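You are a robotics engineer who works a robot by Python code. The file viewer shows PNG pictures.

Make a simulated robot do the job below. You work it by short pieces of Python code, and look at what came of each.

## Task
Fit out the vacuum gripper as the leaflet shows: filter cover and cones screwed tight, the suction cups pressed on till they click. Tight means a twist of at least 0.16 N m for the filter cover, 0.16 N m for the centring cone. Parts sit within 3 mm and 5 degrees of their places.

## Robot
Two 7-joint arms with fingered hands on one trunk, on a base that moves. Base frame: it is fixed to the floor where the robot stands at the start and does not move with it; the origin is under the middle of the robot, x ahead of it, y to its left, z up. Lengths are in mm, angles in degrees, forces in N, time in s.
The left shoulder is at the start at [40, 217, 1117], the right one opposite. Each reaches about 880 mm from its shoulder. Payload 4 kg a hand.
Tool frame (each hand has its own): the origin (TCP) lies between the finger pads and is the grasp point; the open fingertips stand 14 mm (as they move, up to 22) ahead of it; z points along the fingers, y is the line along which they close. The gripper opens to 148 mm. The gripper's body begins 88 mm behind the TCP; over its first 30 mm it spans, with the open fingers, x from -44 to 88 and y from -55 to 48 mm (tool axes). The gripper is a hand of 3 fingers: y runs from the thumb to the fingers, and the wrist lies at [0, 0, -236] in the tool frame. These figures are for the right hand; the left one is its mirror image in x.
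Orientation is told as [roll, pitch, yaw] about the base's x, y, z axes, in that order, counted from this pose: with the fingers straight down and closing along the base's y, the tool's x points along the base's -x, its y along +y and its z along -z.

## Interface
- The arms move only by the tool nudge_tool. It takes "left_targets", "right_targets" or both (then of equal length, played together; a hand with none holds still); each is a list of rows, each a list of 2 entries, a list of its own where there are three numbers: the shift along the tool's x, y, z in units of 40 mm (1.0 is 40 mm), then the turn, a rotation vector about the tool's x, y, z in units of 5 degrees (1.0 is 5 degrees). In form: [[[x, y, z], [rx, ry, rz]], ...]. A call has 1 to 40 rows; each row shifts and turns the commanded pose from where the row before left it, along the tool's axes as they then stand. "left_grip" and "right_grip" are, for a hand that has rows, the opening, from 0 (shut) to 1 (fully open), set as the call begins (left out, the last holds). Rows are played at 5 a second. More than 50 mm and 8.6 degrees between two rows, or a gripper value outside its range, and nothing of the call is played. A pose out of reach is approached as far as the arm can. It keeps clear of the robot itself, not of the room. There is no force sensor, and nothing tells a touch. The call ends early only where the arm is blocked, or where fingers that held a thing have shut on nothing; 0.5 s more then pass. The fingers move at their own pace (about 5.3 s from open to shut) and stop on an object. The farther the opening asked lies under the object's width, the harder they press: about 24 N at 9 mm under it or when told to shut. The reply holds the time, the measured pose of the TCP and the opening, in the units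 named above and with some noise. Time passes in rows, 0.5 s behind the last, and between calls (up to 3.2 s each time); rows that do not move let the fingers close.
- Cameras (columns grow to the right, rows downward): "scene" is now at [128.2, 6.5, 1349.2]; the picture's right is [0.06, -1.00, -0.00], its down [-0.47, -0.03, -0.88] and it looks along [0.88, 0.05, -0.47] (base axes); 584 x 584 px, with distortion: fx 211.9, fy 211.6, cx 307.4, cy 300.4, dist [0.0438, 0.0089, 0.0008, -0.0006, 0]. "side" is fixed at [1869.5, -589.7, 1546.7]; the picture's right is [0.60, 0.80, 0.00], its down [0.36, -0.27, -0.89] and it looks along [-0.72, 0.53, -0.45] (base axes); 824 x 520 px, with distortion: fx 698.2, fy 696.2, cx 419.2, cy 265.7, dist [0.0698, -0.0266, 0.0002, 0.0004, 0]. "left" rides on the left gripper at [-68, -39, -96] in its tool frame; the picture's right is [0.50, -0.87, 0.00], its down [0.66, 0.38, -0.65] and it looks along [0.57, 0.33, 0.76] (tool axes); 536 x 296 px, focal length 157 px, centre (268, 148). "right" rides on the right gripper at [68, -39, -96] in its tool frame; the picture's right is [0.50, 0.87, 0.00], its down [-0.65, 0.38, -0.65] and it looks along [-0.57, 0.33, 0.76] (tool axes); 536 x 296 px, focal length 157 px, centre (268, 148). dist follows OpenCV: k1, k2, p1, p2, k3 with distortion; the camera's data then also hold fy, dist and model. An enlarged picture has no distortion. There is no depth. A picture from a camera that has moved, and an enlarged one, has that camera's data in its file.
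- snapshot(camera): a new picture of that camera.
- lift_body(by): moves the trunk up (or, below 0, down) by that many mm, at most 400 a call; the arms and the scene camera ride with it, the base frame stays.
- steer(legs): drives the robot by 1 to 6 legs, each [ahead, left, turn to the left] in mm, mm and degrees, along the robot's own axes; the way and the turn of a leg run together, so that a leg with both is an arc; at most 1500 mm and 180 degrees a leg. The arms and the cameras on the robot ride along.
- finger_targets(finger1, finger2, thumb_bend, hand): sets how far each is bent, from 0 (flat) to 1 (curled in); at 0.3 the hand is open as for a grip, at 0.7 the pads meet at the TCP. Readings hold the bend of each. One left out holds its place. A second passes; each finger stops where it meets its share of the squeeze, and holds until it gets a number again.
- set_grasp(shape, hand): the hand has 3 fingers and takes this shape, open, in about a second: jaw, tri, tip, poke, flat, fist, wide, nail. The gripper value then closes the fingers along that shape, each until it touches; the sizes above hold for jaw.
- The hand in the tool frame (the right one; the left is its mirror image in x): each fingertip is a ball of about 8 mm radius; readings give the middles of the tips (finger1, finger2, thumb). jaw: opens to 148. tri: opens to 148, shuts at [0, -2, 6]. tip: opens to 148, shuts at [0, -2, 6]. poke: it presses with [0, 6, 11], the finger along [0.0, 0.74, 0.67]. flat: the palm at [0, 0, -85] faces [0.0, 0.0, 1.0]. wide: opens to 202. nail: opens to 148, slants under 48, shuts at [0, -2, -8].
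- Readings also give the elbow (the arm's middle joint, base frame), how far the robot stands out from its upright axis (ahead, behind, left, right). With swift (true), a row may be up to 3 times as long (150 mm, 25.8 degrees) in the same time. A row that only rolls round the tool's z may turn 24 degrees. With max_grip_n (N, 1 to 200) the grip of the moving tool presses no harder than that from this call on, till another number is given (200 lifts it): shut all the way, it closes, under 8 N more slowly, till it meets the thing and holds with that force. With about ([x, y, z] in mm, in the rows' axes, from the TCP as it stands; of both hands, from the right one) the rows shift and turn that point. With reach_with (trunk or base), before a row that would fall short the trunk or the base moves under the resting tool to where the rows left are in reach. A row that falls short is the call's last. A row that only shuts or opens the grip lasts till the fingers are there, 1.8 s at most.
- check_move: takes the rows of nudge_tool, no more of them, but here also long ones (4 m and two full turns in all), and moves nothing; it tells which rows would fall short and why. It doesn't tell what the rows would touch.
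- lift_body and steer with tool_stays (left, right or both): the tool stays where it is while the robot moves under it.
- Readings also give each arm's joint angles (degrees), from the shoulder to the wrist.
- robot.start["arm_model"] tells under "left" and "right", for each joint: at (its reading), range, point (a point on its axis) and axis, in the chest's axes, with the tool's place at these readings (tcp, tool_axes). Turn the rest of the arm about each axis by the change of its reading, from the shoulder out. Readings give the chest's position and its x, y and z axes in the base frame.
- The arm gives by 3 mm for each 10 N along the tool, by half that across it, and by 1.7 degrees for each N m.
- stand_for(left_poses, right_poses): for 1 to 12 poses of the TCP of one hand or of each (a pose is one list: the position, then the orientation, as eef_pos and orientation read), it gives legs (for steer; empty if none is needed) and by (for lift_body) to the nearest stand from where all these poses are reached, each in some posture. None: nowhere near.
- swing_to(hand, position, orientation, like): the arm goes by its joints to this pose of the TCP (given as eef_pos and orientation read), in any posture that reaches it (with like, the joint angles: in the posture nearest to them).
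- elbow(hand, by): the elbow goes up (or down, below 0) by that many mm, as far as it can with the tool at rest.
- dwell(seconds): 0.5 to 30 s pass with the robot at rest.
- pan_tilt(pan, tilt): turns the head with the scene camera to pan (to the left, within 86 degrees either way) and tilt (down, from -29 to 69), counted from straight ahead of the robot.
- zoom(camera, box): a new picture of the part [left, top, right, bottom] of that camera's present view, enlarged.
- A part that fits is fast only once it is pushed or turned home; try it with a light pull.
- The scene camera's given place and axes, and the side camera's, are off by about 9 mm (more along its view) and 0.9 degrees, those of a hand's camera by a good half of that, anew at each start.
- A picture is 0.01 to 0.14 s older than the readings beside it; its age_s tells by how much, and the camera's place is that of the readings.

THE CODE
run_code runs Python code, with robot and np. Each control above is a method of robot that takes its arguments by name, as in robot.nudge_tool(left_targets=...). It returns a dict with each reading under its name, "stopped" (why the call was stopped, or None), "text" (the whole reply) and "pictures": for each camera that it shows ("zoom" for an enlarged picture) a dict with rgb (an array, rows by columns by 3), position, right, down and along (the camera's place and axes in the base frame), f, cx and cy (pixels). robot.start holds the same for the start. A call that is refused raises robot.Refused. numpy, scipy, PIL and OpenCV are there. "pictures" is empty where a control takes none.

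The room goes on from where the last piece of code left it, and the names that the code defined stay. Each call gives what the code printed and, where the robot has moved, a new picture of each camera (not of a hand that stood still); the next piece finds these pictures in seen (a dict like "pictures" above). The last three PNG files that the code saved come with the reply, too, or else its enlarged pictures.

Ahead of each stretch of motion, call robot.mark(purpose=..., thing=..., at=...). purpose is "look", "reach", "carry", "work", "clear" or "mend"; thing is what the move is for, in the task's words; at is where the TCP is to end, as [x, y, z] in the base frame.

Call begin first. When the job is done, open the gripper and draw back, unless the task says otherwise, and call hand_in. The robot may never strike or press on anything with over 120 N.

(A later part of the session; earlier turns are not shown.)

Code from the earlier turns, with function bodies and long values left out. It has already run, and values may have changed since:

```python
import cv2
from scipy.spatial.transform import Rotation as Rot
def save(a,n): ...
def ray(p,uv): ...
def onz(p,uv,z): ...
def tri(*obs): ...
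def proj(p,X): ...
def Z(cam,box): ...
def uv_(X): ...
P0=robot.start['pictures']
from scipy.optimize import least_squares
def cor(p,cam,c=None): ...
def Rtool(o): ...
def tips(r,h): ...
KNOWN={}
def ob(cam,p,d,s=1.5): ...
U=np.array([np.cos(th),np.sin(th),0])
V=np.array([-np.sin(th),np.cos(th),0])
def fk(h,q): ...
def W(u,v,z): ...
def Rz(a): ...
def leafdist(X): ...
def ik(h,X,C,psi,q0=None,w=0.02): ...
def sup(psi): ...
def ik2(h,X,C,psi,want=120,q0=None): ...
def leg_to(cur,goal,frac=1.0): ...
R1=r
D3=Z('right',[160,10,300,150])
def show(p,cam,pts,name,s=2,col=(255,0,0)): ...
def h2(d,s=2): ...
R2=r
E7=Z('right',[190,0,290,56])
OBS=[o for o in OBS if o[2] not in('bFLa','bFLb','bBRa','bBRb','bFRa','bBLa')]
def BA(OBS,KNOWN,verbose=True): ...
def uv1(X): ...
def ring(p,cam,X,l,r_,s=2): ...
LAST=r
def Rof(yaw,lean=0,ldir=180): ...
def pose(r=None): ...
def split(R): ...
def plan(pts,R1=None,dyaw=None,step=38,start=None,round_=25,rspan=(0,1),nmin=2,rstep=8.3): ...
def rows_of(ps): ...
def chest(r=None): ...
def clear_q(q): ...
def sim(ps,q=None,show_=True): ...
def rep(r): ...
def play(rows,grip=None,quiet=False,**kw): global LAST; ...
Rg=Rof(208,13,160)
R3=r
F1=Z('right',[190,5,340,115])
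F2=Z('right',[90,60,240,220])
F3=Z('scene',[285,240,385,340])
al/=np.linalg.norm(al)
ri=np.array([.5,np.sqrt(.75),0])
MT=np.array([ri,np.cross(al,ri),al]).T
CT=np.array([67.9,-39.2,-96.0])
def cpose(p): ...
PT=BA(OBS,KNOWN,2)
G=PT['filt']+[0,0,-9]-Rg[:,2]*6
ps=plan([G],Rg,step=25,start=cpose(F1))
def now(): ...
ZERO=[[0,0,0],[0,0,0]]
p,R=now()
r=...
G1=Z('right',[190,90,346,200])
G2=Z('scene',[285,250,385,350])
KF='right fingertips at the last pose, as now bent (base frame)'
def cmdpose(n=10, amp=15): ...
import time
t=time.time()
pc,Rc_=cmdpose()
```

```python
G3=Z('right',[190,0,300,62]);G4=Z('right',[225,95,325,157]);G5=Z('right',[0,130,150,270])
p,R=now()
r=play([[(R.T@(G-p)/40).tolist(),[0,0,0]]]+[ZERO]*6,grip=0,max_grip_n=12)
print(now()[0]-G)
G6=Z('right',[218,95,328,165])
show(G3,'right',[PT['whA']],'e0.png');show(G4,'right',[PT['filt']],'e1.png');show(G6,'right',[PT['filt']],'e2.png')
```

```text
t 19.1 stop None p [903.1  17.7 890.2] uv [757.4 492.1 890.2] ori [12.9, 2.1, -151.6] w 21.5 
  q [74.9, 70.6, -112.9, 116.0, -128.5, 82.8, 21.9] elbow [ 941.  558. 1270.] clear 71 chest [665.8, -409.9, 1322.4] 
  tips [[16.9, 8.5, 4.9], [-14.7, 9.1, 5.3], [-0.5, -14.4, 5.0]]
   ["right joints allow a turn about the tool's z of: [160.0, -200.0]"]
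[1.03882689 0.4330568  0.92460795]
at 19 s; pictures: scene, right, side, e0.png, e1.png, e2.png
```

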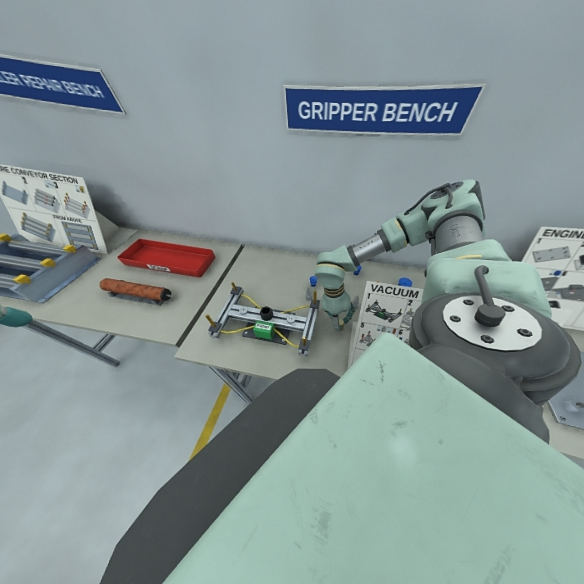

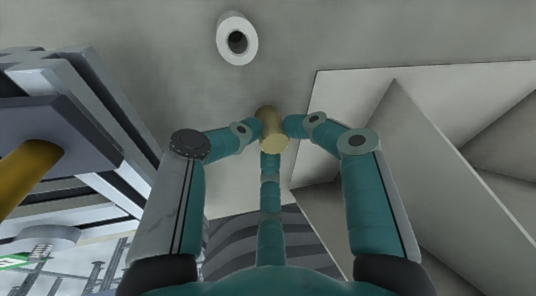

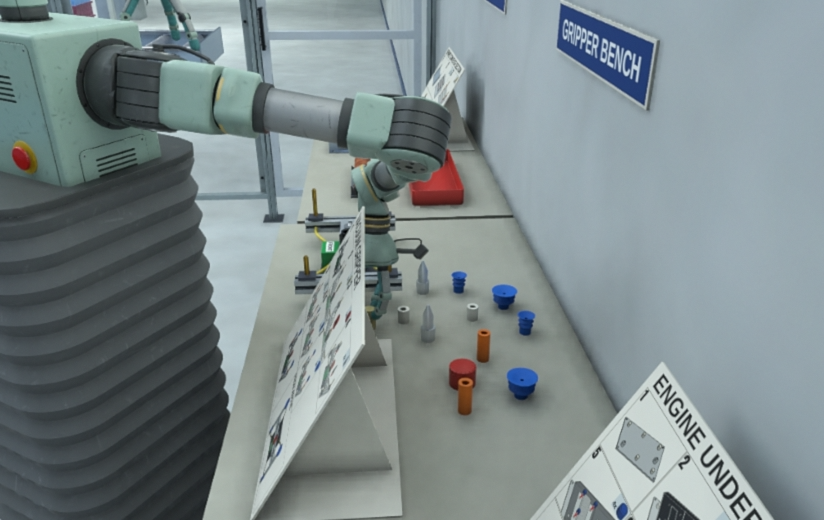

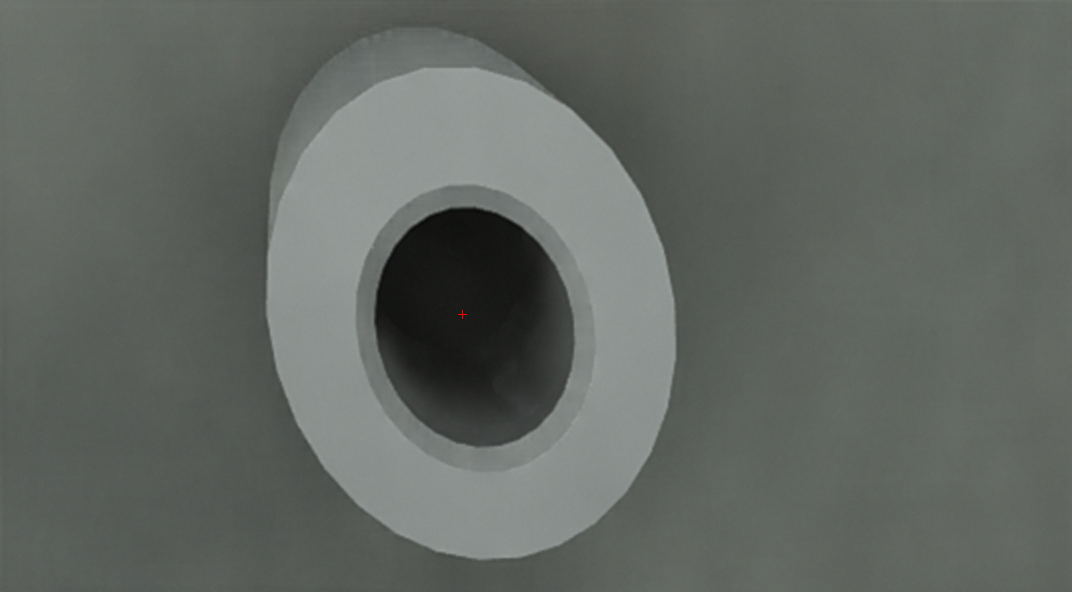

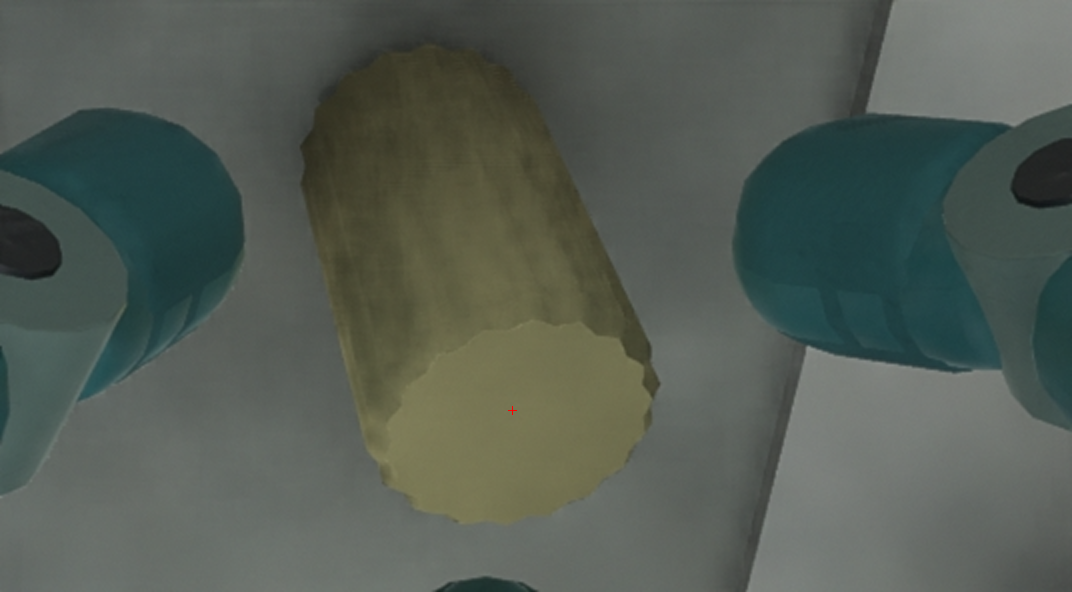

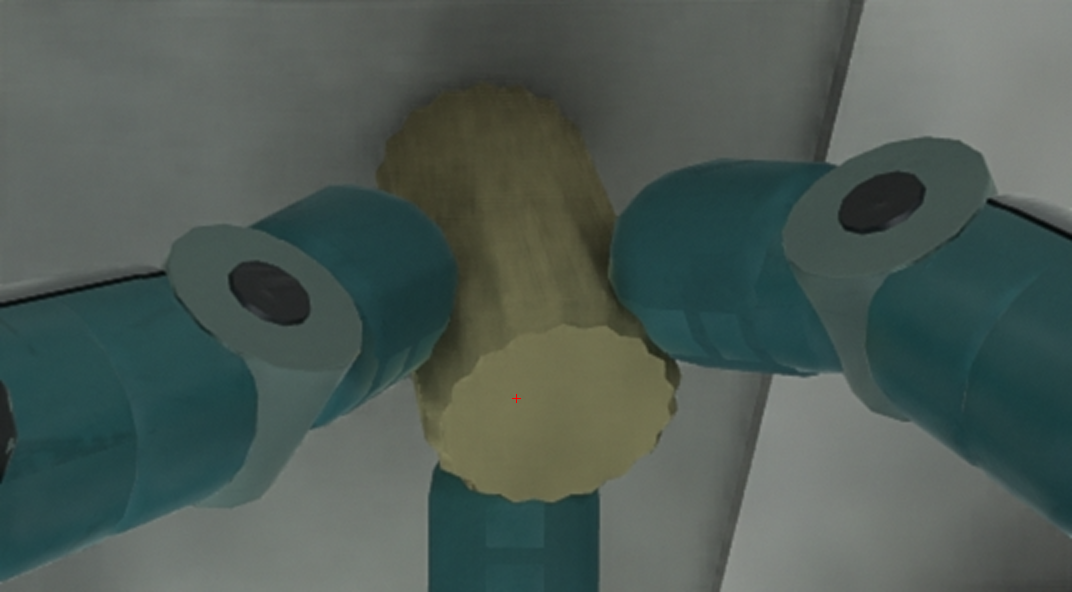

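```python
from scipy.ndimage import map_coordinates
PROF={'filt':[(0,11.3),(42,11.3)],'wh':[(0,11),(28,11)],'or':[(0,11),(55,11)],'red':[(0,22.2),(34,22.2)],
 'cone':[(0,13),(26,13.2),(26.01,10),(50.3,10),(72,2)],
 'sm':[(0,11),(12.5,11),(16.8,13.4),(21.3,9.5),(25.7,14),(30,9.5),(37.2,15.9),(37.8,15.9)],
 'big':[(0,11),(12.5,11),(16.8,21.2),(21.3,15),(25.7,21.9),(30,15),(37.2,25),(37.8,25)],
 'hous':[(-29,21),(-6.5,21),(-6.49,16.2),(0,16.2)],'pinS':[(-39,4.85),(-4,4.85),(0,2.8)],'pinL':[(-66,4.85),(-4,4.85),(0,2.8)],
 'stud':[(-16,14),(-10,14),(-9.99,4),(-1,4),(0,3.3)]}
EXTRA={'wh':[(28,6.3)],'or':[(55,6.3)],'hous':[(0,12.9)]}
def basis(a):
    e1=np.cross([0.13,0.99,0],a);e1/=np.linalg.norm(e1);return e1,np.cross(a,e1)
def model_edges(kind,X,a,o,n=60):
    pr=np.array(PROF[kind],float);e1,e2=basis(a);L=[];T=[]
    ph=np.arange(n)*2*np.pi/n
    for z_,r_ in list(pr)+EXTRA.get(kind,[]):
        L+=list(np.c_[r_*np.cos(ph),r_*np.sin(ph),np.full(n,z_)]);T+=list(np.c_[-np.sin(ph),np.cos(ph),np.zeros(n)])
    B=np.array([e1,e2,a]).T;oc=B.T@(o-X);rho=np.hypot(*oc[:2]);az=np.arctan2(oc[1],oc[0])
    for (z0,r0),(z1,r1) in zip(pr[:-1],pr[1:]):
        if z1-z0<2: continue
        k=(r1-r0)/(z1-z0);c=(r0+k*(oc[2]-z0))/rho
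        if abs(c)<1:
            for sg in(1,-1):
                f=az+sg*np.arccos(c)
                for t in np.arange(.5,z1-z0,.8):
                    L.append([(r0+k*t)*np.cos(f),(r0+k*t)*np.sin(f),z0+t]);T.append([k*np.cos(f),k*np.sin(f),1])
    L=np.array(L);T=np.array(T);vis=~occl(kind,L,oc)
    return L[vis],T[vis]
def occl(kind,L,oc,m=.12):
    pr=np.array(PROF[kind],float);d=oc-L;d/=np.linalg.norm(d,axis=1)[:,None]
    S=L[:,None]+d[:,None]*np.arange(.5,110,.5)[None,:,None]
    return (np.hypot(S[...,0],S[...,1])<np.interp(S[...,2],pr[:,0],pr[:,1],left=-9,right=-9)-m).any(1)
def fit(kind,X,a,views,free_axis=True,pri=(3,3,3),pri_a=5,rng=(2.5,1.5,.8,.5,.4),hide=None,name=None,thr=2.0,s=2):
    X=np.array(X,float);a=np.array(a,float);X0=X.copy();a0=a.copy();VV=[]
    for p,cam in views:
        im=cv2.GaussianBlur(p['rgb'].astype(np.float32),(0,0),1.0);hs=cv2.cvtColor(im.astype(np.uint8),cv2.COLOR_RGB2HSV)
        teal=cv2.dilate(cv2.erode(((hs[...,0]>80)&(hs[...,0]<100)&(hs[...,1]>100)&(hs[...,2]>30)).astype(np.uint8),np.ones((3,3))),np.ones((11,11)))
        VV.append((cor(p,cam),im,teal))
    for rg in rng:
        M=[]
        for q,im,teal in VV:
            L,T=model_edges(kind,X,a,q['position']);B=np.array([*basis(a),a]).T;Pw=X+L@B.T
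            u0=proj(q,Pw);t=proj(q,Pw+.05*T@B.T)-u0;t/=np.linalg.norm(t,axis=1)[:,None];nn=t[:,::-1]*[1,-1]
            sc=q['f']/((X-q['position'])@q['along']);w=max(2.0,rg*sc);ss=np.arange(-w-1,w+1.01,.25)
            ok=(u0>3).all(1)&(u0<np.array(im.shape[1::-1])-4).all(1)
            for hk,hX,ha in hide or []:
                Bh=np.array([*basis(ha),ha]).T;ok&=~occl(hk,(Pw-hX)@Bh,Bh.T@(q['position']-hX),-.6)
            L,u0,nn=L[ok],u0[ok],nn[ok];S=u0[:,None]+nn[:,None]*ss[None,:,None]
            I=np.stack([map_coordinates(im[...,c],[S[...,1],S[...,0]],order=1,mode='nearest') for c in range(3)],-1)
            g=np.linalg.norm(I[:,4:]-I[:,:-4],axis=2);sm=ss[2:-2];j=(g*np.exp(-.3*(sm/w)**2)).argmax(1);gm=g[np.arange(len(j)),j]
            e=u0+nn*sm[j][:,None];tl=lambda x:map_coordinates(teal,[x[:,1],x[:,0]],order=0)>0
            ok=(gm>thr)&(j>0)&(j<len(sm)-1)&~tl(e)&~tl(u0);M.append((q,L[ok],nn[ok],e[ok],np.minimum(1,gm[ok]/8)/max(.5,.12*sc),sc))
        def f(x):
            aa=Rot.from_rotvec(np.radians([x[3],x[4],0])).apply(a);B=np.array([*basis(aa),aa]).T
            return np.concatenate([((proj(q,x[:3]+L@B.T)-e)*nn).sum(1)*w*.5 for q,L,nn,e,w,sc in M]+[(x[:3]-X0)/pri,np.degrees(aa-a0)/(pri_a if free_axis else .002)])
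        so=least_squares(f,np.r_[X,0,0],loss='cauchy' if rg<1 else 'soft_l1',f_scale=1.0);X=so.x[:3];a=Rot.from_rotvec(np.radians([so.x[3],so.x[4],0])).apply(a)
    if name:
        ims=[]
        for (p,cam),(q,L,nn,e,w,sc) in zip(views,M):
            im=OV.get(id(p));im=cv2.resize(p['rgb'],None,fx=s,fy=s,interpolation=cv2.INTER_CUBIC) if im is None else im[1]
            L2,_=model_edges(kind,X,a,q['position']);B=np.array([*basis(a),a]).T
            for x in proj(q,X+L2@B.T): cv2.circle(im,tuple(((x+.5)*s-.5).round().astype(int).tolist()),1,(255,0,255),-1)
            for x in e: cv2.circle(im,tuple(((x+.5)*s-.5).round().astype(int).tolist()),1,(0,255,0),-1)
            OV[id(p)]=(p,im);save(im,name+'_'+cam+'.png')
    return X,a
OV={};UP=np.array([0,0,1.])
Xw,_=fit('wh',PT['whA']-[0,0,28],UP,[(G3,'right')],False,name='a');print(Xw+[0,0,28]-PT['whA'])
Xf,_=fit('filt',PT['filt']-[0,0,42],UP,[(G4,'right')],False,name='b');print(Xf+[0,0,42]-PT['filt'])
top=onz(cor(G6,'right'),(279,206),891.5);bot=onz(cor(G6,'right'),(241,84),849.5);a=(top-bot)/np.linalg.norm(top-bot)
X,a=fit('filt',bot,a,[(G6,'right')],name='c');print(X,a)
print(robot.snapshot(camera='left')['pictures']['left']['position'],robot.snapshot(camera='scene')['pictures']['scene']['position'],G2['position'],F3['position'])
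```

```text
[ 0.09912567 -0.95505874  1.39587439]
[1.66649661 5.87980637 6.91110236]
[907.28548376  13.4647815  854.3265568 ] [-0.06183016  0.0353383   0.99746089]
[ 348.   -24.1 1406.4] [ 686.9 -314.  1514.8] [ 686.8 -314.  1514.8] [ 686.9 -314.  1514.5]
at 19 s; pictures: a_right.png, b_right.png, c_right.png
```

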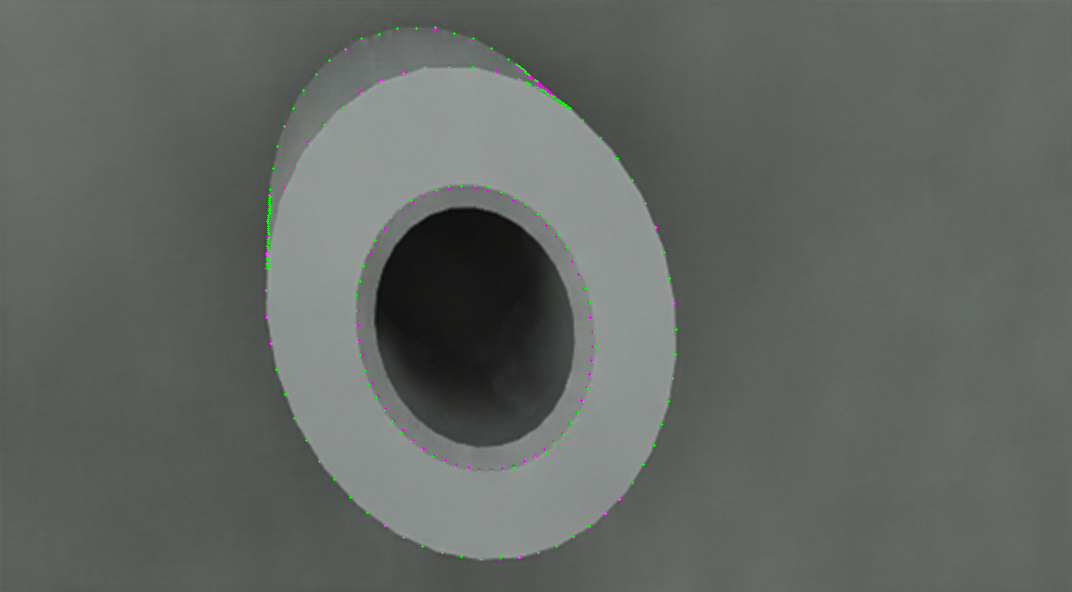

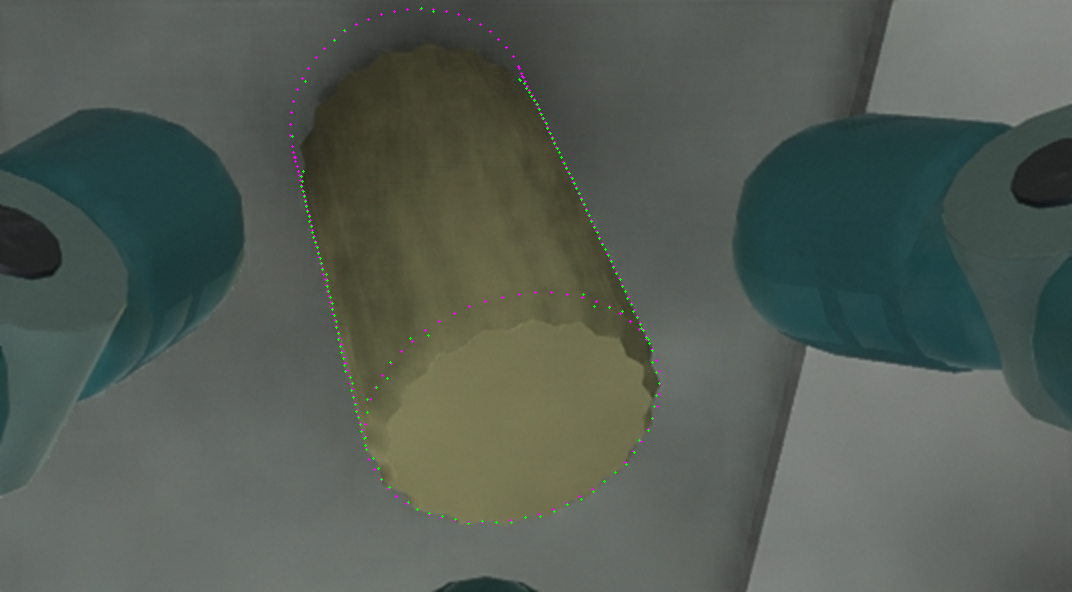

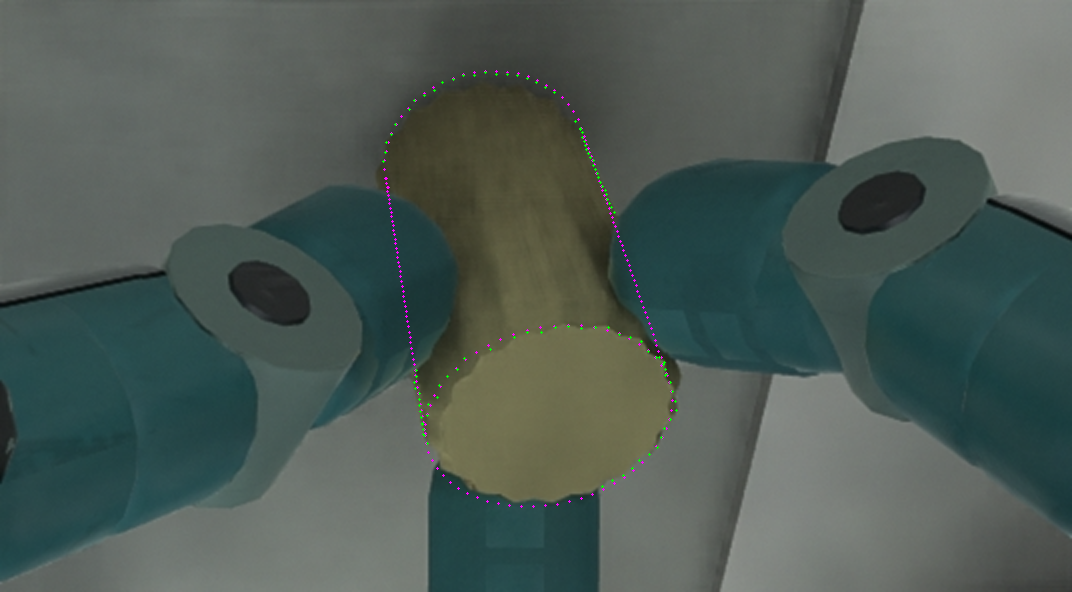

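```python
PROF['filt']=[(0,10.9),(1.3,11.8),(40.7,11.8),(42,10.9)];OV={}
Xf,_=fit('filt',PT['filt']-[0,0,42],UP,[(G4,'right')],False,rng=(1.2,.8,.5,.4));print(Xf+[0,0,42]-PT['filt'])
a=(top-bot)/np.linalg.norm(top-bot)
X,a=fit('filt',bot,a,[(G6,'right')],pri=(2,2,.3),rng=(1.2,.8,.5,.4));print(X,a)
def inhand(X,a,pic):
    p,R=cpose(pic);return R.T@(X-p),R.T@a
def upright(R,ah):
    aw=R@ah;ax=np.cross(aw,UP);s=np.linalg.norm(ax)
    return Rot.from_rotvec(ax/max(s,1e-12)*np.arcsin(s)).as_matrix()@R
xh,ah=inhand(X,a,G6);print(xh,ah)
p,R=now();R1_=upright(R,ah);goal=PT['hous']+[0,0,10]-R1_@xh;print(goal,np.degrees(split(R1_)[0]))
ps=plan([p-R[:,2]*125,W(620,455,1015),goal+[0,0,14],goal],R1_,start=(p,R),rspan=(.3,.9),round_=18);sim(ps)
robot.mark(purpose='carry',thing='filter',at=(goal-[0,0,34]).round().tolist())
r=play(rows_of(ps)+[ZERO]);print(now()[0]-goal)
H1=Z('right',[213,85,323,165]);c=proj(cor(F3,'scene'),PT['hous']);H2=Z('scene',[c[0]-48,c[1]-55,c[0]+48,c[1]+41])
show(H1,'right',[PT['hous']],'e0.png');show(H2,'scene',[PT['hous']],'e1.png')
```

```text
[0.72439907 2.53526333 4.27386719]
[906.44865792  12.83234724 853.88576232] [-0.03171333  0.03396747  0.99891965]
[ 0.03794012 -2.69112628 36.05134834] [ 0.02397096  0.1776852  -0.98379539]
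[671.45199483 116.47824256 988.16011796] [-8.37223885 -6.04875374  0.        ]
sim n 12 end [  86.   38. -103.   92. -117.   99.   20.] elbow [ 729.  540. 1294.] clear end 192 min 79 err 0.0
t 22.9 stop None p [673.2 116.7 987.9] uv [509.9 454.7 987.9] ori [10.2, 1.4, -151.7] w 21.1 
  q [86.7, 39.0, -102.9, 93.7, -117.1, 99.2, 20.2] elbow [ 736.  542. 1296.] clear 192 chest [664.4, -410.2, 1319.4] 
  tips [[17.2, 9.3, 5.5], [-16.5, 9.4, 5.0], [-0.5, -14.4, 5.0]]
   ["right joints allow a turn about the tool's z of: [180.0, -190.0]"]
[2.03665392 1.66657652 0.28410853]
Traceback (most recent call last):
  File "code26", line 16, in <module>
    H1=Z('right',[213,85,323,165]);c=proj(cor(F3,'scene'),PT['hous']);H2=Z('scene',[c[0]-48,c[1]-55,c[0]+48,c[1]+41])
                                                                         ~^^^^^^^^^^^^^^^^^^^^^^^^^^^^^^^^^^^^^^^^^^^
  File "code2", line 29, in Z
    def Z(cam,box): return robot.zoom(camera=cam,box=[float(b) for b in box])['pictures']['zoom']
                           ~~~~~~~~~~^^^^^^^^^^^^^^^^^^^^^^^^^^^^^^^^^^^^^^^^
Refused: -159.6675983437488 is not a number from 0 to 584
at 23 s; pictures: scene, right, side, 077_zoom.png
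```

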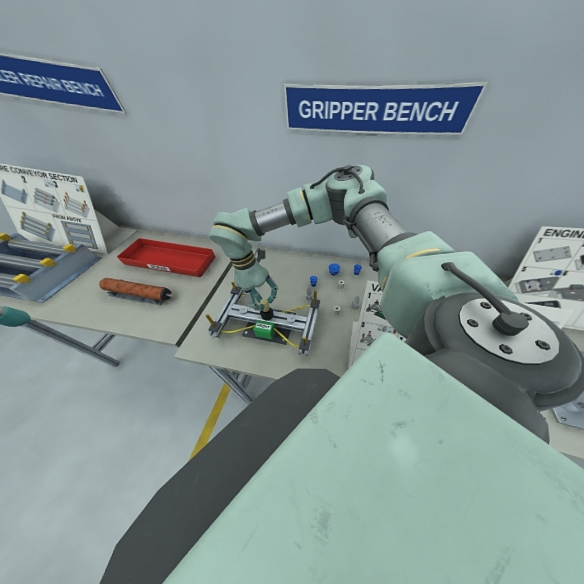

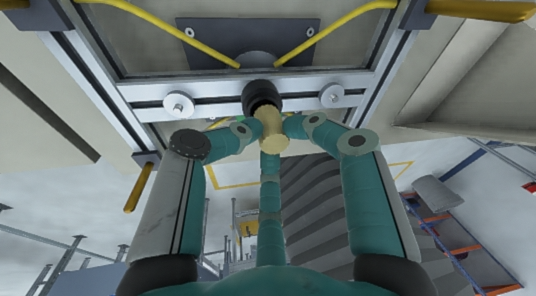

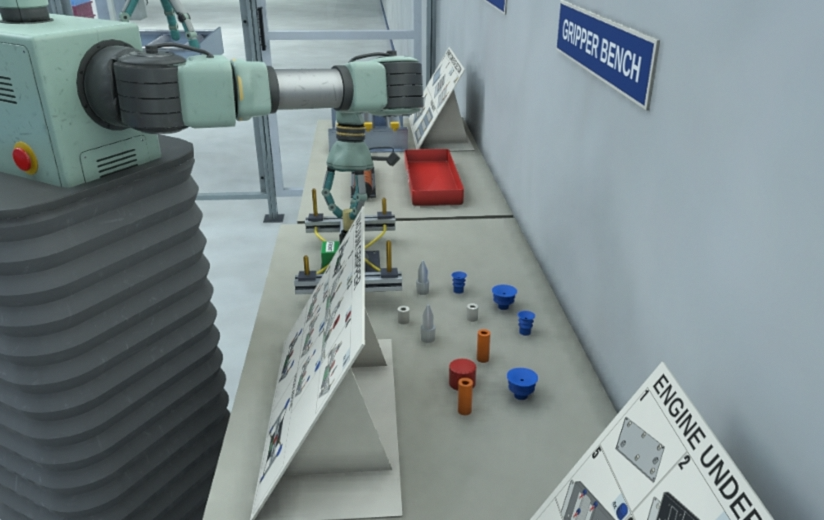

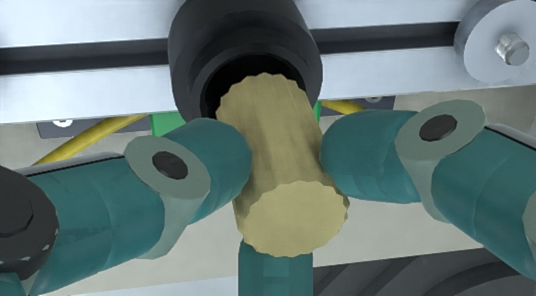

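```python
SZ={'scene':(584,584),'side':(824,520),'right':(536,296),'left':(536,296)}
def ZA(cam,X,k=6):
    p=robot.snapshot(camera=cam)['pictures'][cam];c=proj(cor(p,cam),X);w,h=np.array(SZ[cam])/k/2
    c=np.clip(c,[w,h],np.array(SZ[cam])-[w,h]);return Z(cam,[max(0,c[0]-w),max(0,c[1]-h),min(SZ[cam][0],c[0]+w),min(SZ[cam][1],c[1]+h)])
H1=ZA('right',PT['hous']+[0,0,16],3.6);H2=ZA('scene',PT['hous']+[0,0,15]);H3=ZA('side',PT['hous']+[0,0,15])
H4=ZA('right',PT['studL']);H5=ZA('right',PT['studR']);H6=ZA('right',PT['pinFL'])
def crop(p,cam,X,mm,out=560,pts=(),models=()):
    q=cor(p,cam);c=proj(q,X);sc=q['f']/((X-q['position'])@q['along']);s=out/(2*mm*sc)
    A=np.array([[s,0,out/2-s*c[0]],[0,s,out/2-s*c[1]]]);im=cv2.warpAffine(p['rgb'],A,(out,out),flags=cv2.INTER_CUBIC)
    im=(255*(im/255.)**.75).astype(np.uint8)
    for Y in pts: cv2.drawMarker(im,tuple(((proj(q,Y)-c)*s+out/2).round().astype(int).tolist()),(255,0,0),cv2.MARKER_CROSS,9,1)
    for (k,Y,a),col in zip(models,[(255,0,255),(0,255,0),(255,255,0)]):
        L,_=model_edges(k,Y,a,q['position'],40);B=np.array([*basis(a),a]).T
        for x in proj(q,Y+L@B.T): cv2.circle(im,tuple(((x-c)*s+out/2).round().astype(int).tolist()),1,col,-1)
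    return im,(lambda uv:(np.array(uv,float)-out/2)/s+c)
X=PT['hous']+[0,0,15]
cr=[crop(H1,'right',X,40),crop(H2,'scene',X,40),crop(H3,'side',X,40)];save(np.hstack([c[0] for c in cr]),'a.png')
cr2=[crop(H4,'right',PT['studL'],18,pts=[PT['studL']]),crop(H5,'right',PT['studR'],18,pts=[PT['studR']]),crop(H6,'right',PT['pinFL'],18,pts=[PT['pinFL']])];save(np.hstack([c[0] for c in cr2]),'b.png')
print(robot.snapshot(camera='left')['pictures']['left']['position'],H2['position'])
```

```text
[ 346.9  -24.7 1406.4] [ 685.3 -313.3 1513.1]
at 23 s; pictures: a.png, b.png
```

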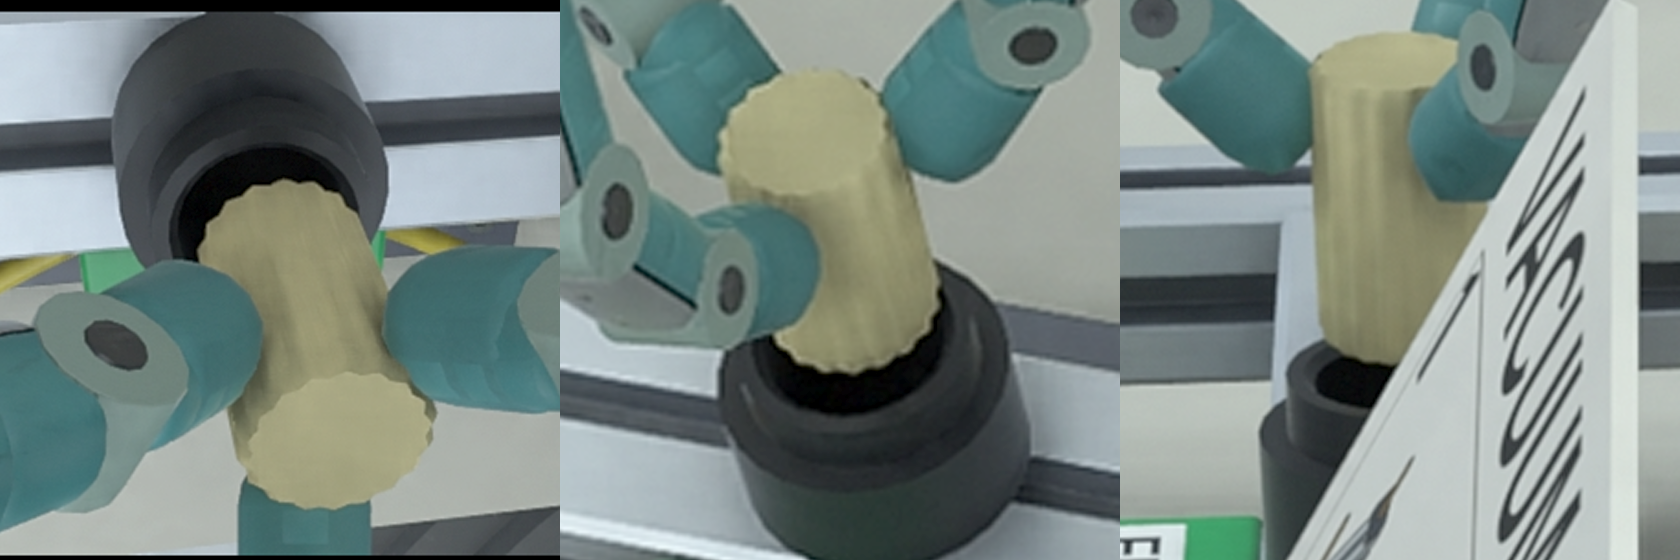

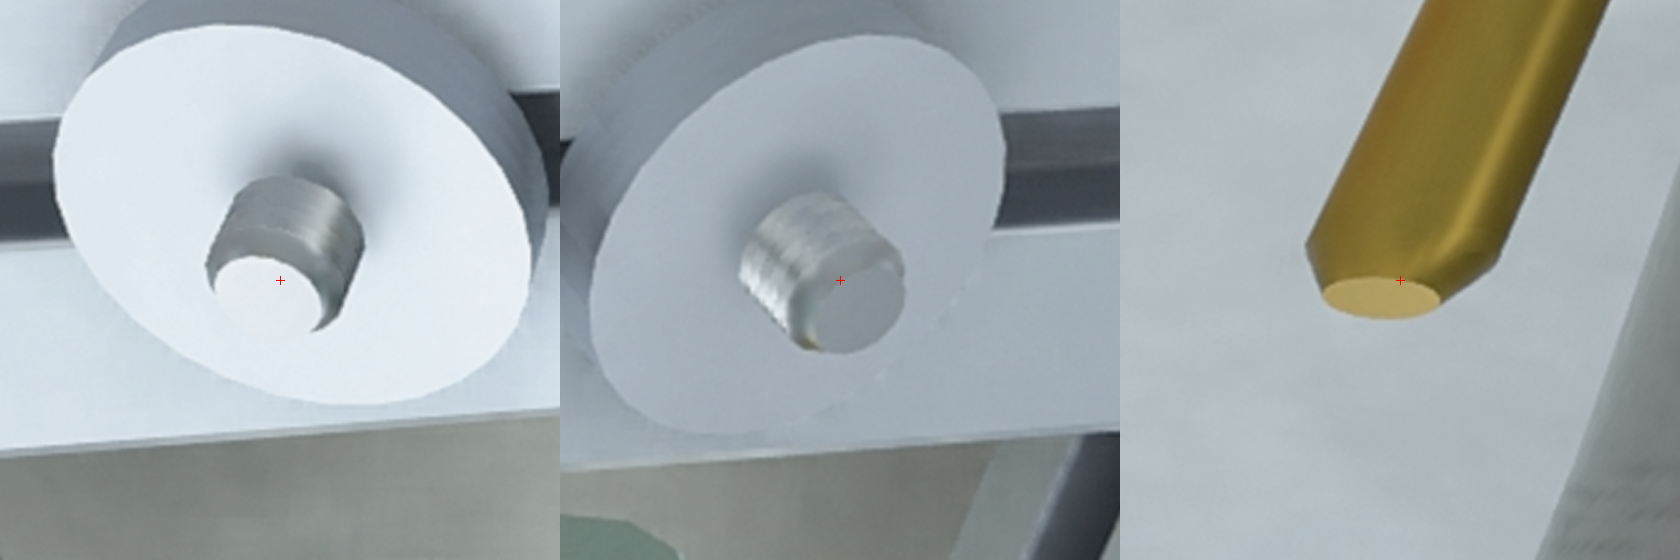

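```python
ob('right',H4,dict(studL=cr2[0][1]((268,299))),1.0);ob('right',H5,dict(studR=cr2[1][1]((852-560,308))),1.0);ob('right',H6,dict(pinFL=cr2[2][1]((1381-1120,298))),1.0)
ob('right',G3,dict(whA=proj(cor(G3,'right'),Xw+[0,0,28])),1.5);ob('right',G4,h2(dict(filt=(518,426))),1.5)
PT=BA(OBS,KNOWN,2)
for n in ('hous','studL','studR','pinFL','pinFR','pinBL','pinBR','filt','whA'): print(n,uv1(PT[n]))
def reg(p,cam,kind,X,hide=None,rng=(1.5,.8,.5,.4)):
    # shift this picture's camera sideways so that the model of a fixed thing lands on it
    q=cor(p,cam);Y,_=fit(kind,X,UP,[(p,cam)],False,pri=(.5,.5,.5),rng=rng,hide=hide,thr=1.0)
    d=Y-q['position'];d*=np.linalg.norm(X-q['position'])/np.linalg.norm(d);sh=X-(q['position']+d)
    p2=dict(p);p2['position']=np.array(p['position'])+sh;print('  reg',cam,uv1(sh),'fit',uv1(Y-X));return p2
p,R=cpose(H1);X=p+R@xh-[0,0,3];a=R@ah
top,e=tri((cor(H1,'right'),cr[0][1]((340,442))),(cor(H2,'scene'),cr[1][1]((802-560,132))),(cor(H3,'side'),cr[2][1]((1393-1120,61))));print(top,e)
X=top-42*UP;a=UP
vs=[(H1,'right'),(H2,'scene'),(H3,'side')]
X,a=fit('filt',X,a,vs,rng=(1.5,1,.6,.4));print(uv1(X-PT['hous']),np.degrees([a@U,a@V]))
Hh,_=fit('hous',PT['hous'],UP,vs,False,hide=[('filt',X,a)],rng=(1.2,.8,.5,.4),thr=1.0);print(uv1(Hh-PT['hous']))
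save(np.hstack([crop(p_,c_,PT['hous']+[0,0,15],40,models=[('filt',X,a),('hous',Hh,UP)])[0] for p_,c_ in vs]),'a.png')
```

```text
scene [-9.32 -1.15 -3.84 -0.35 -1.21  0.11] [0.85 0.74 0.73 0.07 0.08 0.06]
side [-2.000e-01 -4.600e-01  1.044e+01  5.000e-02  1.000e-02  5.000e-02] [1.91 1.88 2.19 0.07 0.08 0.07]
right [-1.87  2.54  0.82 -0.07  0.34 -0.1 ] [0.67 0.7  0.57 0.07 0.1  0.07]
('right', np.float64(362.1), np.float64(-175.3), np.float64(1223.4)) [-0.01  0.07 -0.03 -0.02  0.    0.01]
('right', np.float64(636.9), np.float64(-133.7), np.float64(1428.1)) [ 0.04 -0.01 -0.08  0.02 -0.    0.02]
('right', np.float64(705.0), np.float64(198.5), np.float64(1077.4)) [ 0.1  -0.29  0.28  0.03  0.02 -0.01]
('right', np.float64(921.8), np.float64(115.5), np.float64(1058.5)) [ 0.08  0.62 -0.02 -0.05  0.   -0.01]
('right', np.float64(928.3), np.float64(97.9), np.float64(977.5)) [-0.25 -0.19 -0.11  0.02 -0.01 -0.01]
('scene', np.float64(128.2), np.float64(6.5), np.float64(1349.2)) [-0.09  0.01  0.02 -0.01 -0.02 -0.  ]
('scene', np.float64(472.9), np.float64(-387.7), np.float64(1514.5)) [-0.09  0.03 -0.07 -0.01 -0.03  0.  ]
('scene', np.float64(681.0), np.float64(-315.7), np.float64(1514.6)) [ 0.08 -0.05  0.05  0.01  0.02  0.  ]
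('scene', np.float64(686.9), np.float64(-314.0), np.float64(1514.5)) [ 0.09  0.02 -0.01  0.    0.03 -0.  ]
hous [512.2 452.5 942. ]
studL [427.2 453.5 928.5]
studR [596.9 452.3 928.3]
pinFL [361.8 374.2 985.9]
pinFR [661.  371.7 959. ]
pinBL [363.6 533.7 959. ]
pinBR [662.4 531.4 985.6]
filt [758.2 489.8 891.7]
whA [740.5 554.2 877.8]
[675.2 113.7 991.2] [0.6, 0.6, 0.2]
[2.  0.2 7.3] [-0.91636523  0.76276641]
[-0.6 -0.  -1.1]
at 23 s; pictures: a.png
```

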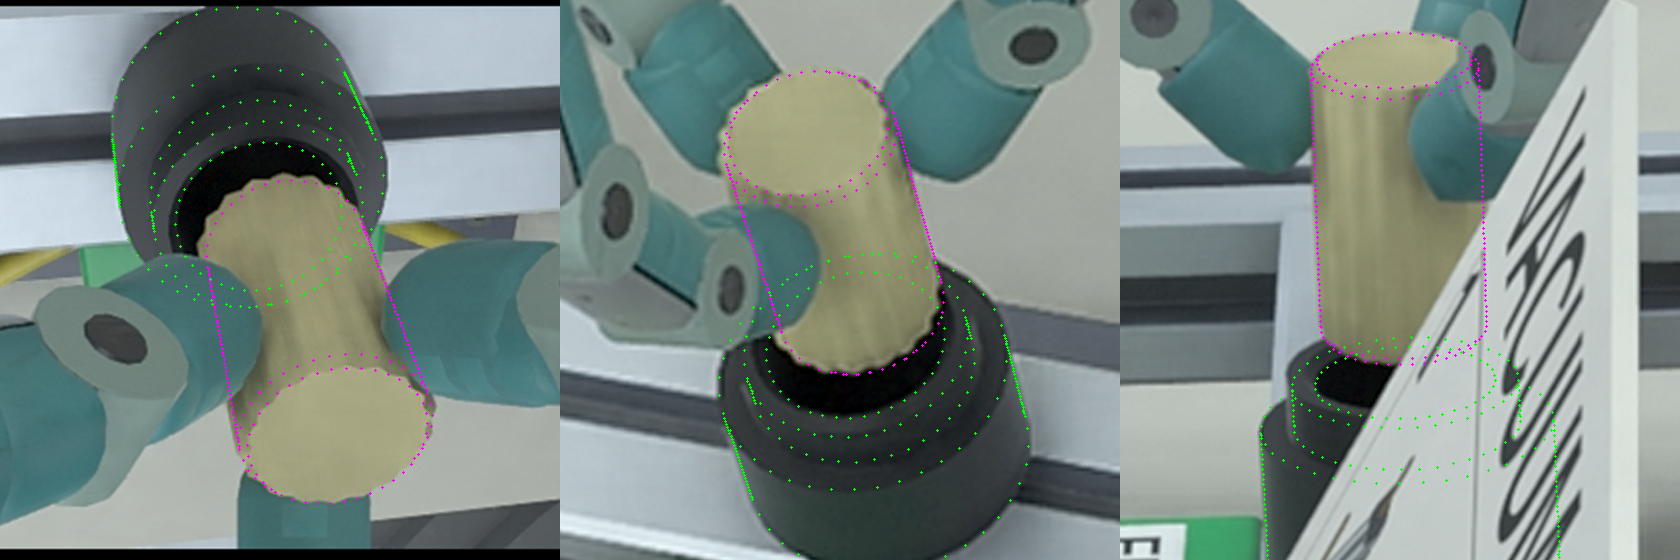

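```python
PROF['hous']=[(-29.5,21),(-7,21),(-6.99,17),(-1,17),(0,16)];EXTRA['hous']=[(0,12.8)];PROF['filt']=[(0,10.9),(1.3,11.9),(40.7,11.9),(42,10.9)]
def shift(ds,R=None,**kw):
    R=now()[1] if R is None else R
    return play([[(R.T@W(*d)/40).tolist(),[0,0,0]] for d in ds],**kw)
p0,R=now();xh,ah=inhand(X,a,H1)
r=shift([(-1.6,-.1,-2),(-.7,0,-3),(0,0,0)]);print(uv1(now()[0]-p0))
def look(kind,tk,T,cams=('right','scene','side'),mm=40,zc=15,k=3.6,rng=(1.5,1,.6,.4),name='a.png'):
    global VS,XX,AA,HH
    VS=[(ZA(c,T+[0,0,zc],k if c=='right' else 6),c) for c in cams]
    p,R=now();X,a=fit(kind,p+R@xh,R@ah,VS,rng=rng,hide=[(tk,T,UP)] if tk=='hous' and kind=='filt' else None)
    Hh,_=fit(tk,T,UP,VS,False,hide=[(kind,X,a)],rng=(1.2,.8,.5,.4),thr=1.0,pri=(1,1,1))
    print('part-target',uv1(X-Hh),'tilt',np.degrees([a@U,a@V]).round(1),'target fit',uv1(Hh-T),'part vs pred',uv1(X-p-R@xh))
    save(np.hstack([crop(p_,c_,T+[0,0,zc],mm,models=[(kind,X,a),(tk,Hh,UP)])[0] for p_,c_ in VS]),name);XX,AA,HH=X,a,Hh
look('filt','hous',PT['hous'])
```

```text
t 23.7 stop None p [670.8 118.4 983.1] uv [507.  454.9 983.1] ori [10.3, 1.4, -151.7] w 21.1 
  q [86.1, 38.4, -103.0, 92.9, -117.1, 98.8, 20.1] elbow [ 728.  543. 1294.] clear 190 chest [664.3, -410.1, 1319.4] 
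  tips [[17.2, 9.3, 5.5], [-16.5, 9.4, 5.0], [-0.5, -14.4, 5.0]]
   ["right joints allow a turn about the tool's z of: [180.0, -190.0]"]
[-4.7 -1.  -6.7]
part-target [-2.4  0.2  2.1] tilt [-1.3  1. ] target fit [-0.3 -0.3 -0.4] part vs pred [-0.1  0.6  1.1]
at 24 s; pictures: scene, right, side, a.png
```

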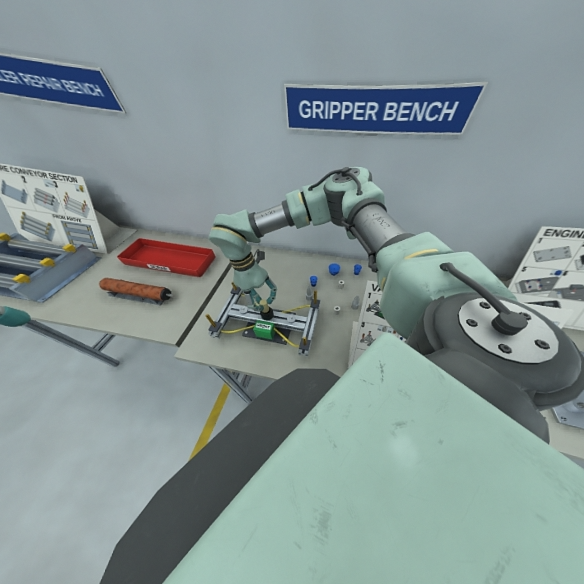

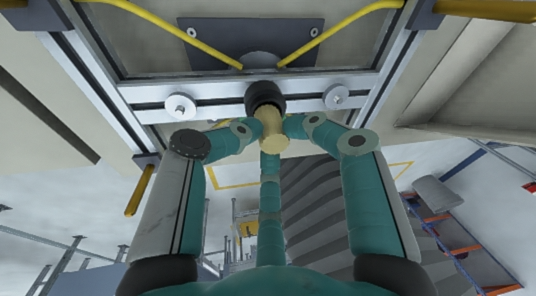

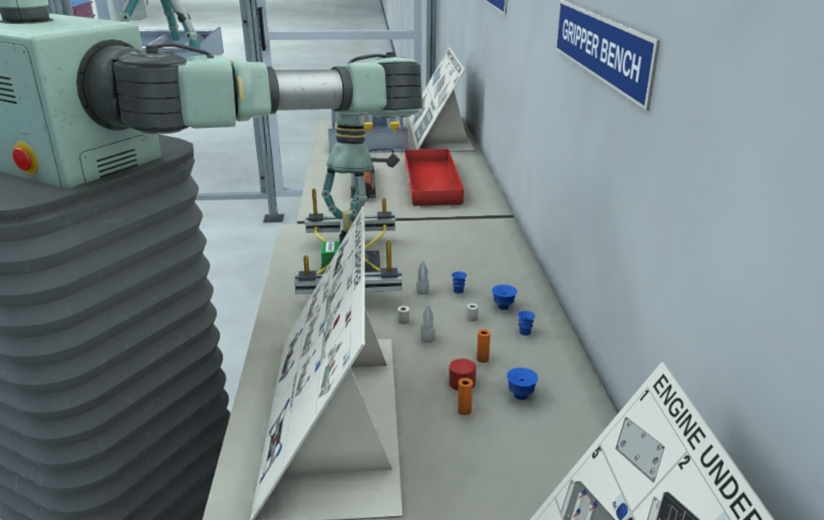

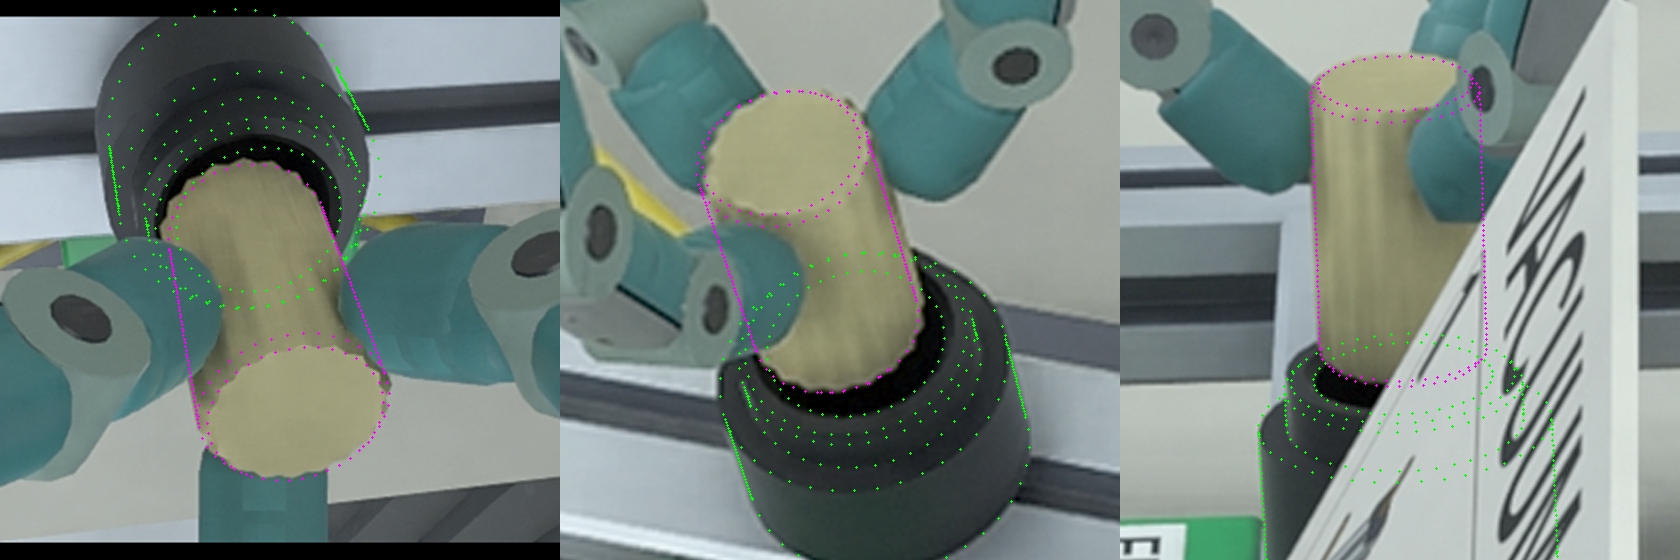

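```python
def jfit(objs,views,rng=(3,2,1.2,.8,.5,.4),thr=1.0,nz={'right':1.2,'scene':.5,'side':.25,'left':1.2},N0=None):
    # objs: [kind,X,a,sigma_pos,sigma_axis]; each camera gets a small shift of its own
    cams=sorted({c for p,c in views});VV=[]
    for p,cam in views:
        im=cv2.GaussianBlur((255*(p['rgb']/255.)**.75).astype(np.float32),(0,0),1.0);hs=cv2.cvtColor(cv2.GaussianBlur(p['rgb'],(0,0),1.0),cv2.COLOR_RGB2HSV)
        teal=cv2.dilate(cv2.erode(((hs[...,0]>80)&(hs[...,0]<100)&(hs[...,1]>100)&(hs[...,2]>30)).astype(np.uint8),np.ones((3,3))),np.ones((9,9)))
        g=im.mean(2,keepdims=True);im=g+2.0*(im-g)
        VV.append((cor(p,cam),im,teal,cams.index(cam)))
    no=len(objs);X0=np.array([o[1] for o in objs],float);A0=np.array([o[2] for o in objs],float);X=X0.copy();A=A0.copy()
    N=np.array([(N0 or {}).get(c,np.zeros(3)) for c in cams],float)
    for rg in rng:
        M=[]
        for q0,im,teal,ci in VV:
            q=dict(q0);q['position']=q0['position']+N[ci];wh=np.array(im.shape[1::-1])
            for oi,o in enumerate(objs):
                dep=(X[oi]-q['position'])@q['along']
                if dep<20: continue
                sc=q['f']/dep;c=proj(q,X[oi])
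                if (c<-60*sc).any() or (c>wh+60*sc).any(): continue
                L,T=model_edges(o[0],X[oi],A[oi],q['position']);B=np.array([*basis(A[oi]),A[oi]]).T;Pw=X[oi]+L@B.T
                u0=proj(q,Pw);t=proj(q,Pw+.05*T@B.T)-u0;t/=np.linalg.norm(t,axis=1)[:,None];nn=t[:,::-1]*[1,-1]
                w=max(2.0,rg*sc*(1 if cams[ci]=='right' or np.max(o[3])>1 else .5));ss=np.arange(-w-1,w+1.01,.25);ok=(u0>3).all(1)&(u0<wh-4).all(1)
                if not ok.any(): continue
                for oj in range(no):
                    if oj!=oi and np.linalg.norm(X[oj]-X[oi])<80:
                        Bh=np.array([*basis(A[oj]),A[oj]]).T;ok&=~occl(objs[oj][0],(Pw-X[oj])@Bh,Bh.T@(q['position']-X[oj]),-.6 if oj<oi else .2)
                L,u0,nn=L[ok],u0[ok],nn[ok]
                if len(L)==0: continue
                S=u0[:,None]+nn[:,None]*ss[None,:,None]
                I=np.stack([map_coordinates(im[...,c],[S[...,1],S[...,0]],order=1,mode='nearest') for c in range(3)],-1)
                g=np.linalg.norm(I[:,4:]-I[:,:-4],axis=2);sm=ss[2:-2];j=(np.sqrt(g)*np.exp(-.4*(sm/w)**2)).argmax(1);gm=g[np.arange(len(j)),j]
                for _ in range(6):
                    jj=np.clip(j[:,None]+[0,-1,1],0,len(sm)-1);j=jj[np.arange(len(j)),np.take_along_axis(g,jj,1).argmax(1)]
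                e=u0+nn*sm[j][:,None];tl=lambda x:map_coordinates(teal,[x[:,1],x[:,0]],order=0)>0
                ok=(gm>thr)&(j>0)&(j<len(sm)-1)&~tl(e)&~tl(u0)
                if ok.any(): M.append((q0,ci,oi,L[ok],nn[ok],e[ok],np.minimum(1,gm[ok]/8)/max(.5,.12*sc)))
        def un(x):
            O=x[:5*no].reshape(-1,5);return O[:,:3],np.array([Rot.from_rotvec(np.radians([o[3],o[4],0])).apply(a) for o,a in zip(O,A)]),x[5*no:].reshape(-1,3)
        def f(x):
            Xs,As,Ns=un(x);Bs=[np.array([*basis(a),a]).T for a in As]
            d=np.concatenate([((proj(q,Xs[oi]-Ns[ci]+L@Bs[oi].T)-e)*nn).sum(1)*w*.5 for q,ci,oi,L,nn,e,w in M])
            cs=max(1,1.5*rg);d=np.sign(d)*cs*np.sqrt(np.log1p((d/cs)**2))*.6
            return np.concatenate([d]+[(Xs[i]-X0[i])/objs[i][3] for i in range(no)]+[np.degrees(As[i]-A0[i])/objs[i][4] for i in range(no)]+[Ns[i]/nz[c] for i,c in enumerate(cams)])
        so=least_squares(f,np.r_[np.c_[X,np.zeros((no,2))].ravel(),N.ravel()],x_scale='jac',max_nfev=25);X,A,N=un(so.x)
    return X,A,dict(zip(cams,N))
FIX={'hous':'hous','studL':'stud','studR':'stud','pinFL':'pinL','pinBR':'pinL','pinFR':'pinS','pinBL':'pinS'}
def shifted(p,d):
    p=dict(p);p['position']=np.array(p['position'])+d;return p
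def look(kind,tn,refs=(),cams=('right','scene','side'),mm=40,zc=15,k=3.6,name='a.png',sp=2,sa=4,extra=(),rng=(3,2,1.2,.8,.5,.4)):
    global VS,XX,AA,HH,NN,xh,ah,OFF
    T=PT[tn];VS=[(ZA(c,T+[0,0,zc],k if c=='right' else 6),c) for c in cams];V2=[(ZA('right',PT[n]-[0,0,6],3),'right') for n in refs]
    p,R=now();objs=[[kind,p+R@xh,R@ah,sp,sa]]+list(extra)+[[FIX[n],PT[n],UP,.25,.01] for n in (tn,)+tuple(refs)];ti=1+len(extra)
    X,A,NN=jfit(objs,VS+V2,rng);XX,AA,HH=X[0],A[0],X[ti];OFF=np.array([(XX-HH)@U,(XX-HH)@V,(XX-HH)[2]])
    xn=R.T@(XX-p-NN['right'])
    print('part-target',OFF.round(2),'tilt',np.degrees([AA@U,AA@V]).round(1),'| target fit',[uv1(X[i]-objs[i][1]).tolist() for i in range(1,len(objs))],'| cam',{c:uv1(n).tolist() for c,n in NN.items()},'| moved in hand',uv1(R@(xn-xh)),'xh',xn.round(1))
    xh,ah=xn,R.T@AA
    save(np.hstack([crop(shifted(p_,NN[c_]),c_,T+[0,0,zc],mm,models=[(kind,XX,AA),(FIX[tn],HH,UP)]+[(objs[i][0],X[i],A[i]) for i in range(1,ti)])[0] for p_,c_ in VS]),name)
PROF['stud']=[(-16,14),(-10,14),(-9.99,4),(-1.3,4),(0,3.0)]
t=time.time();look('filt','hous',('studL','studR'));print(time.time()-t)
```

```text
part-target [-2.21  1.23  1.59] tilt [-0.6  0.1] | target fit [[0.6, -0.7, 0.5], [-0.4, 0.2, 0.2], [-0.5, 0.0, -0.2]] | cam {'right': [1.5, 0.2, 0.7], 'scene': [0.3, 0.2, -0.3], 'side': [0.2, 0.5, -0.4]} | moved in hand [-0.4  1.1  0.7] xh [-0.7 -2.1 38.6]
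7.118624687194824
at 24 s; pictures: a.png
```

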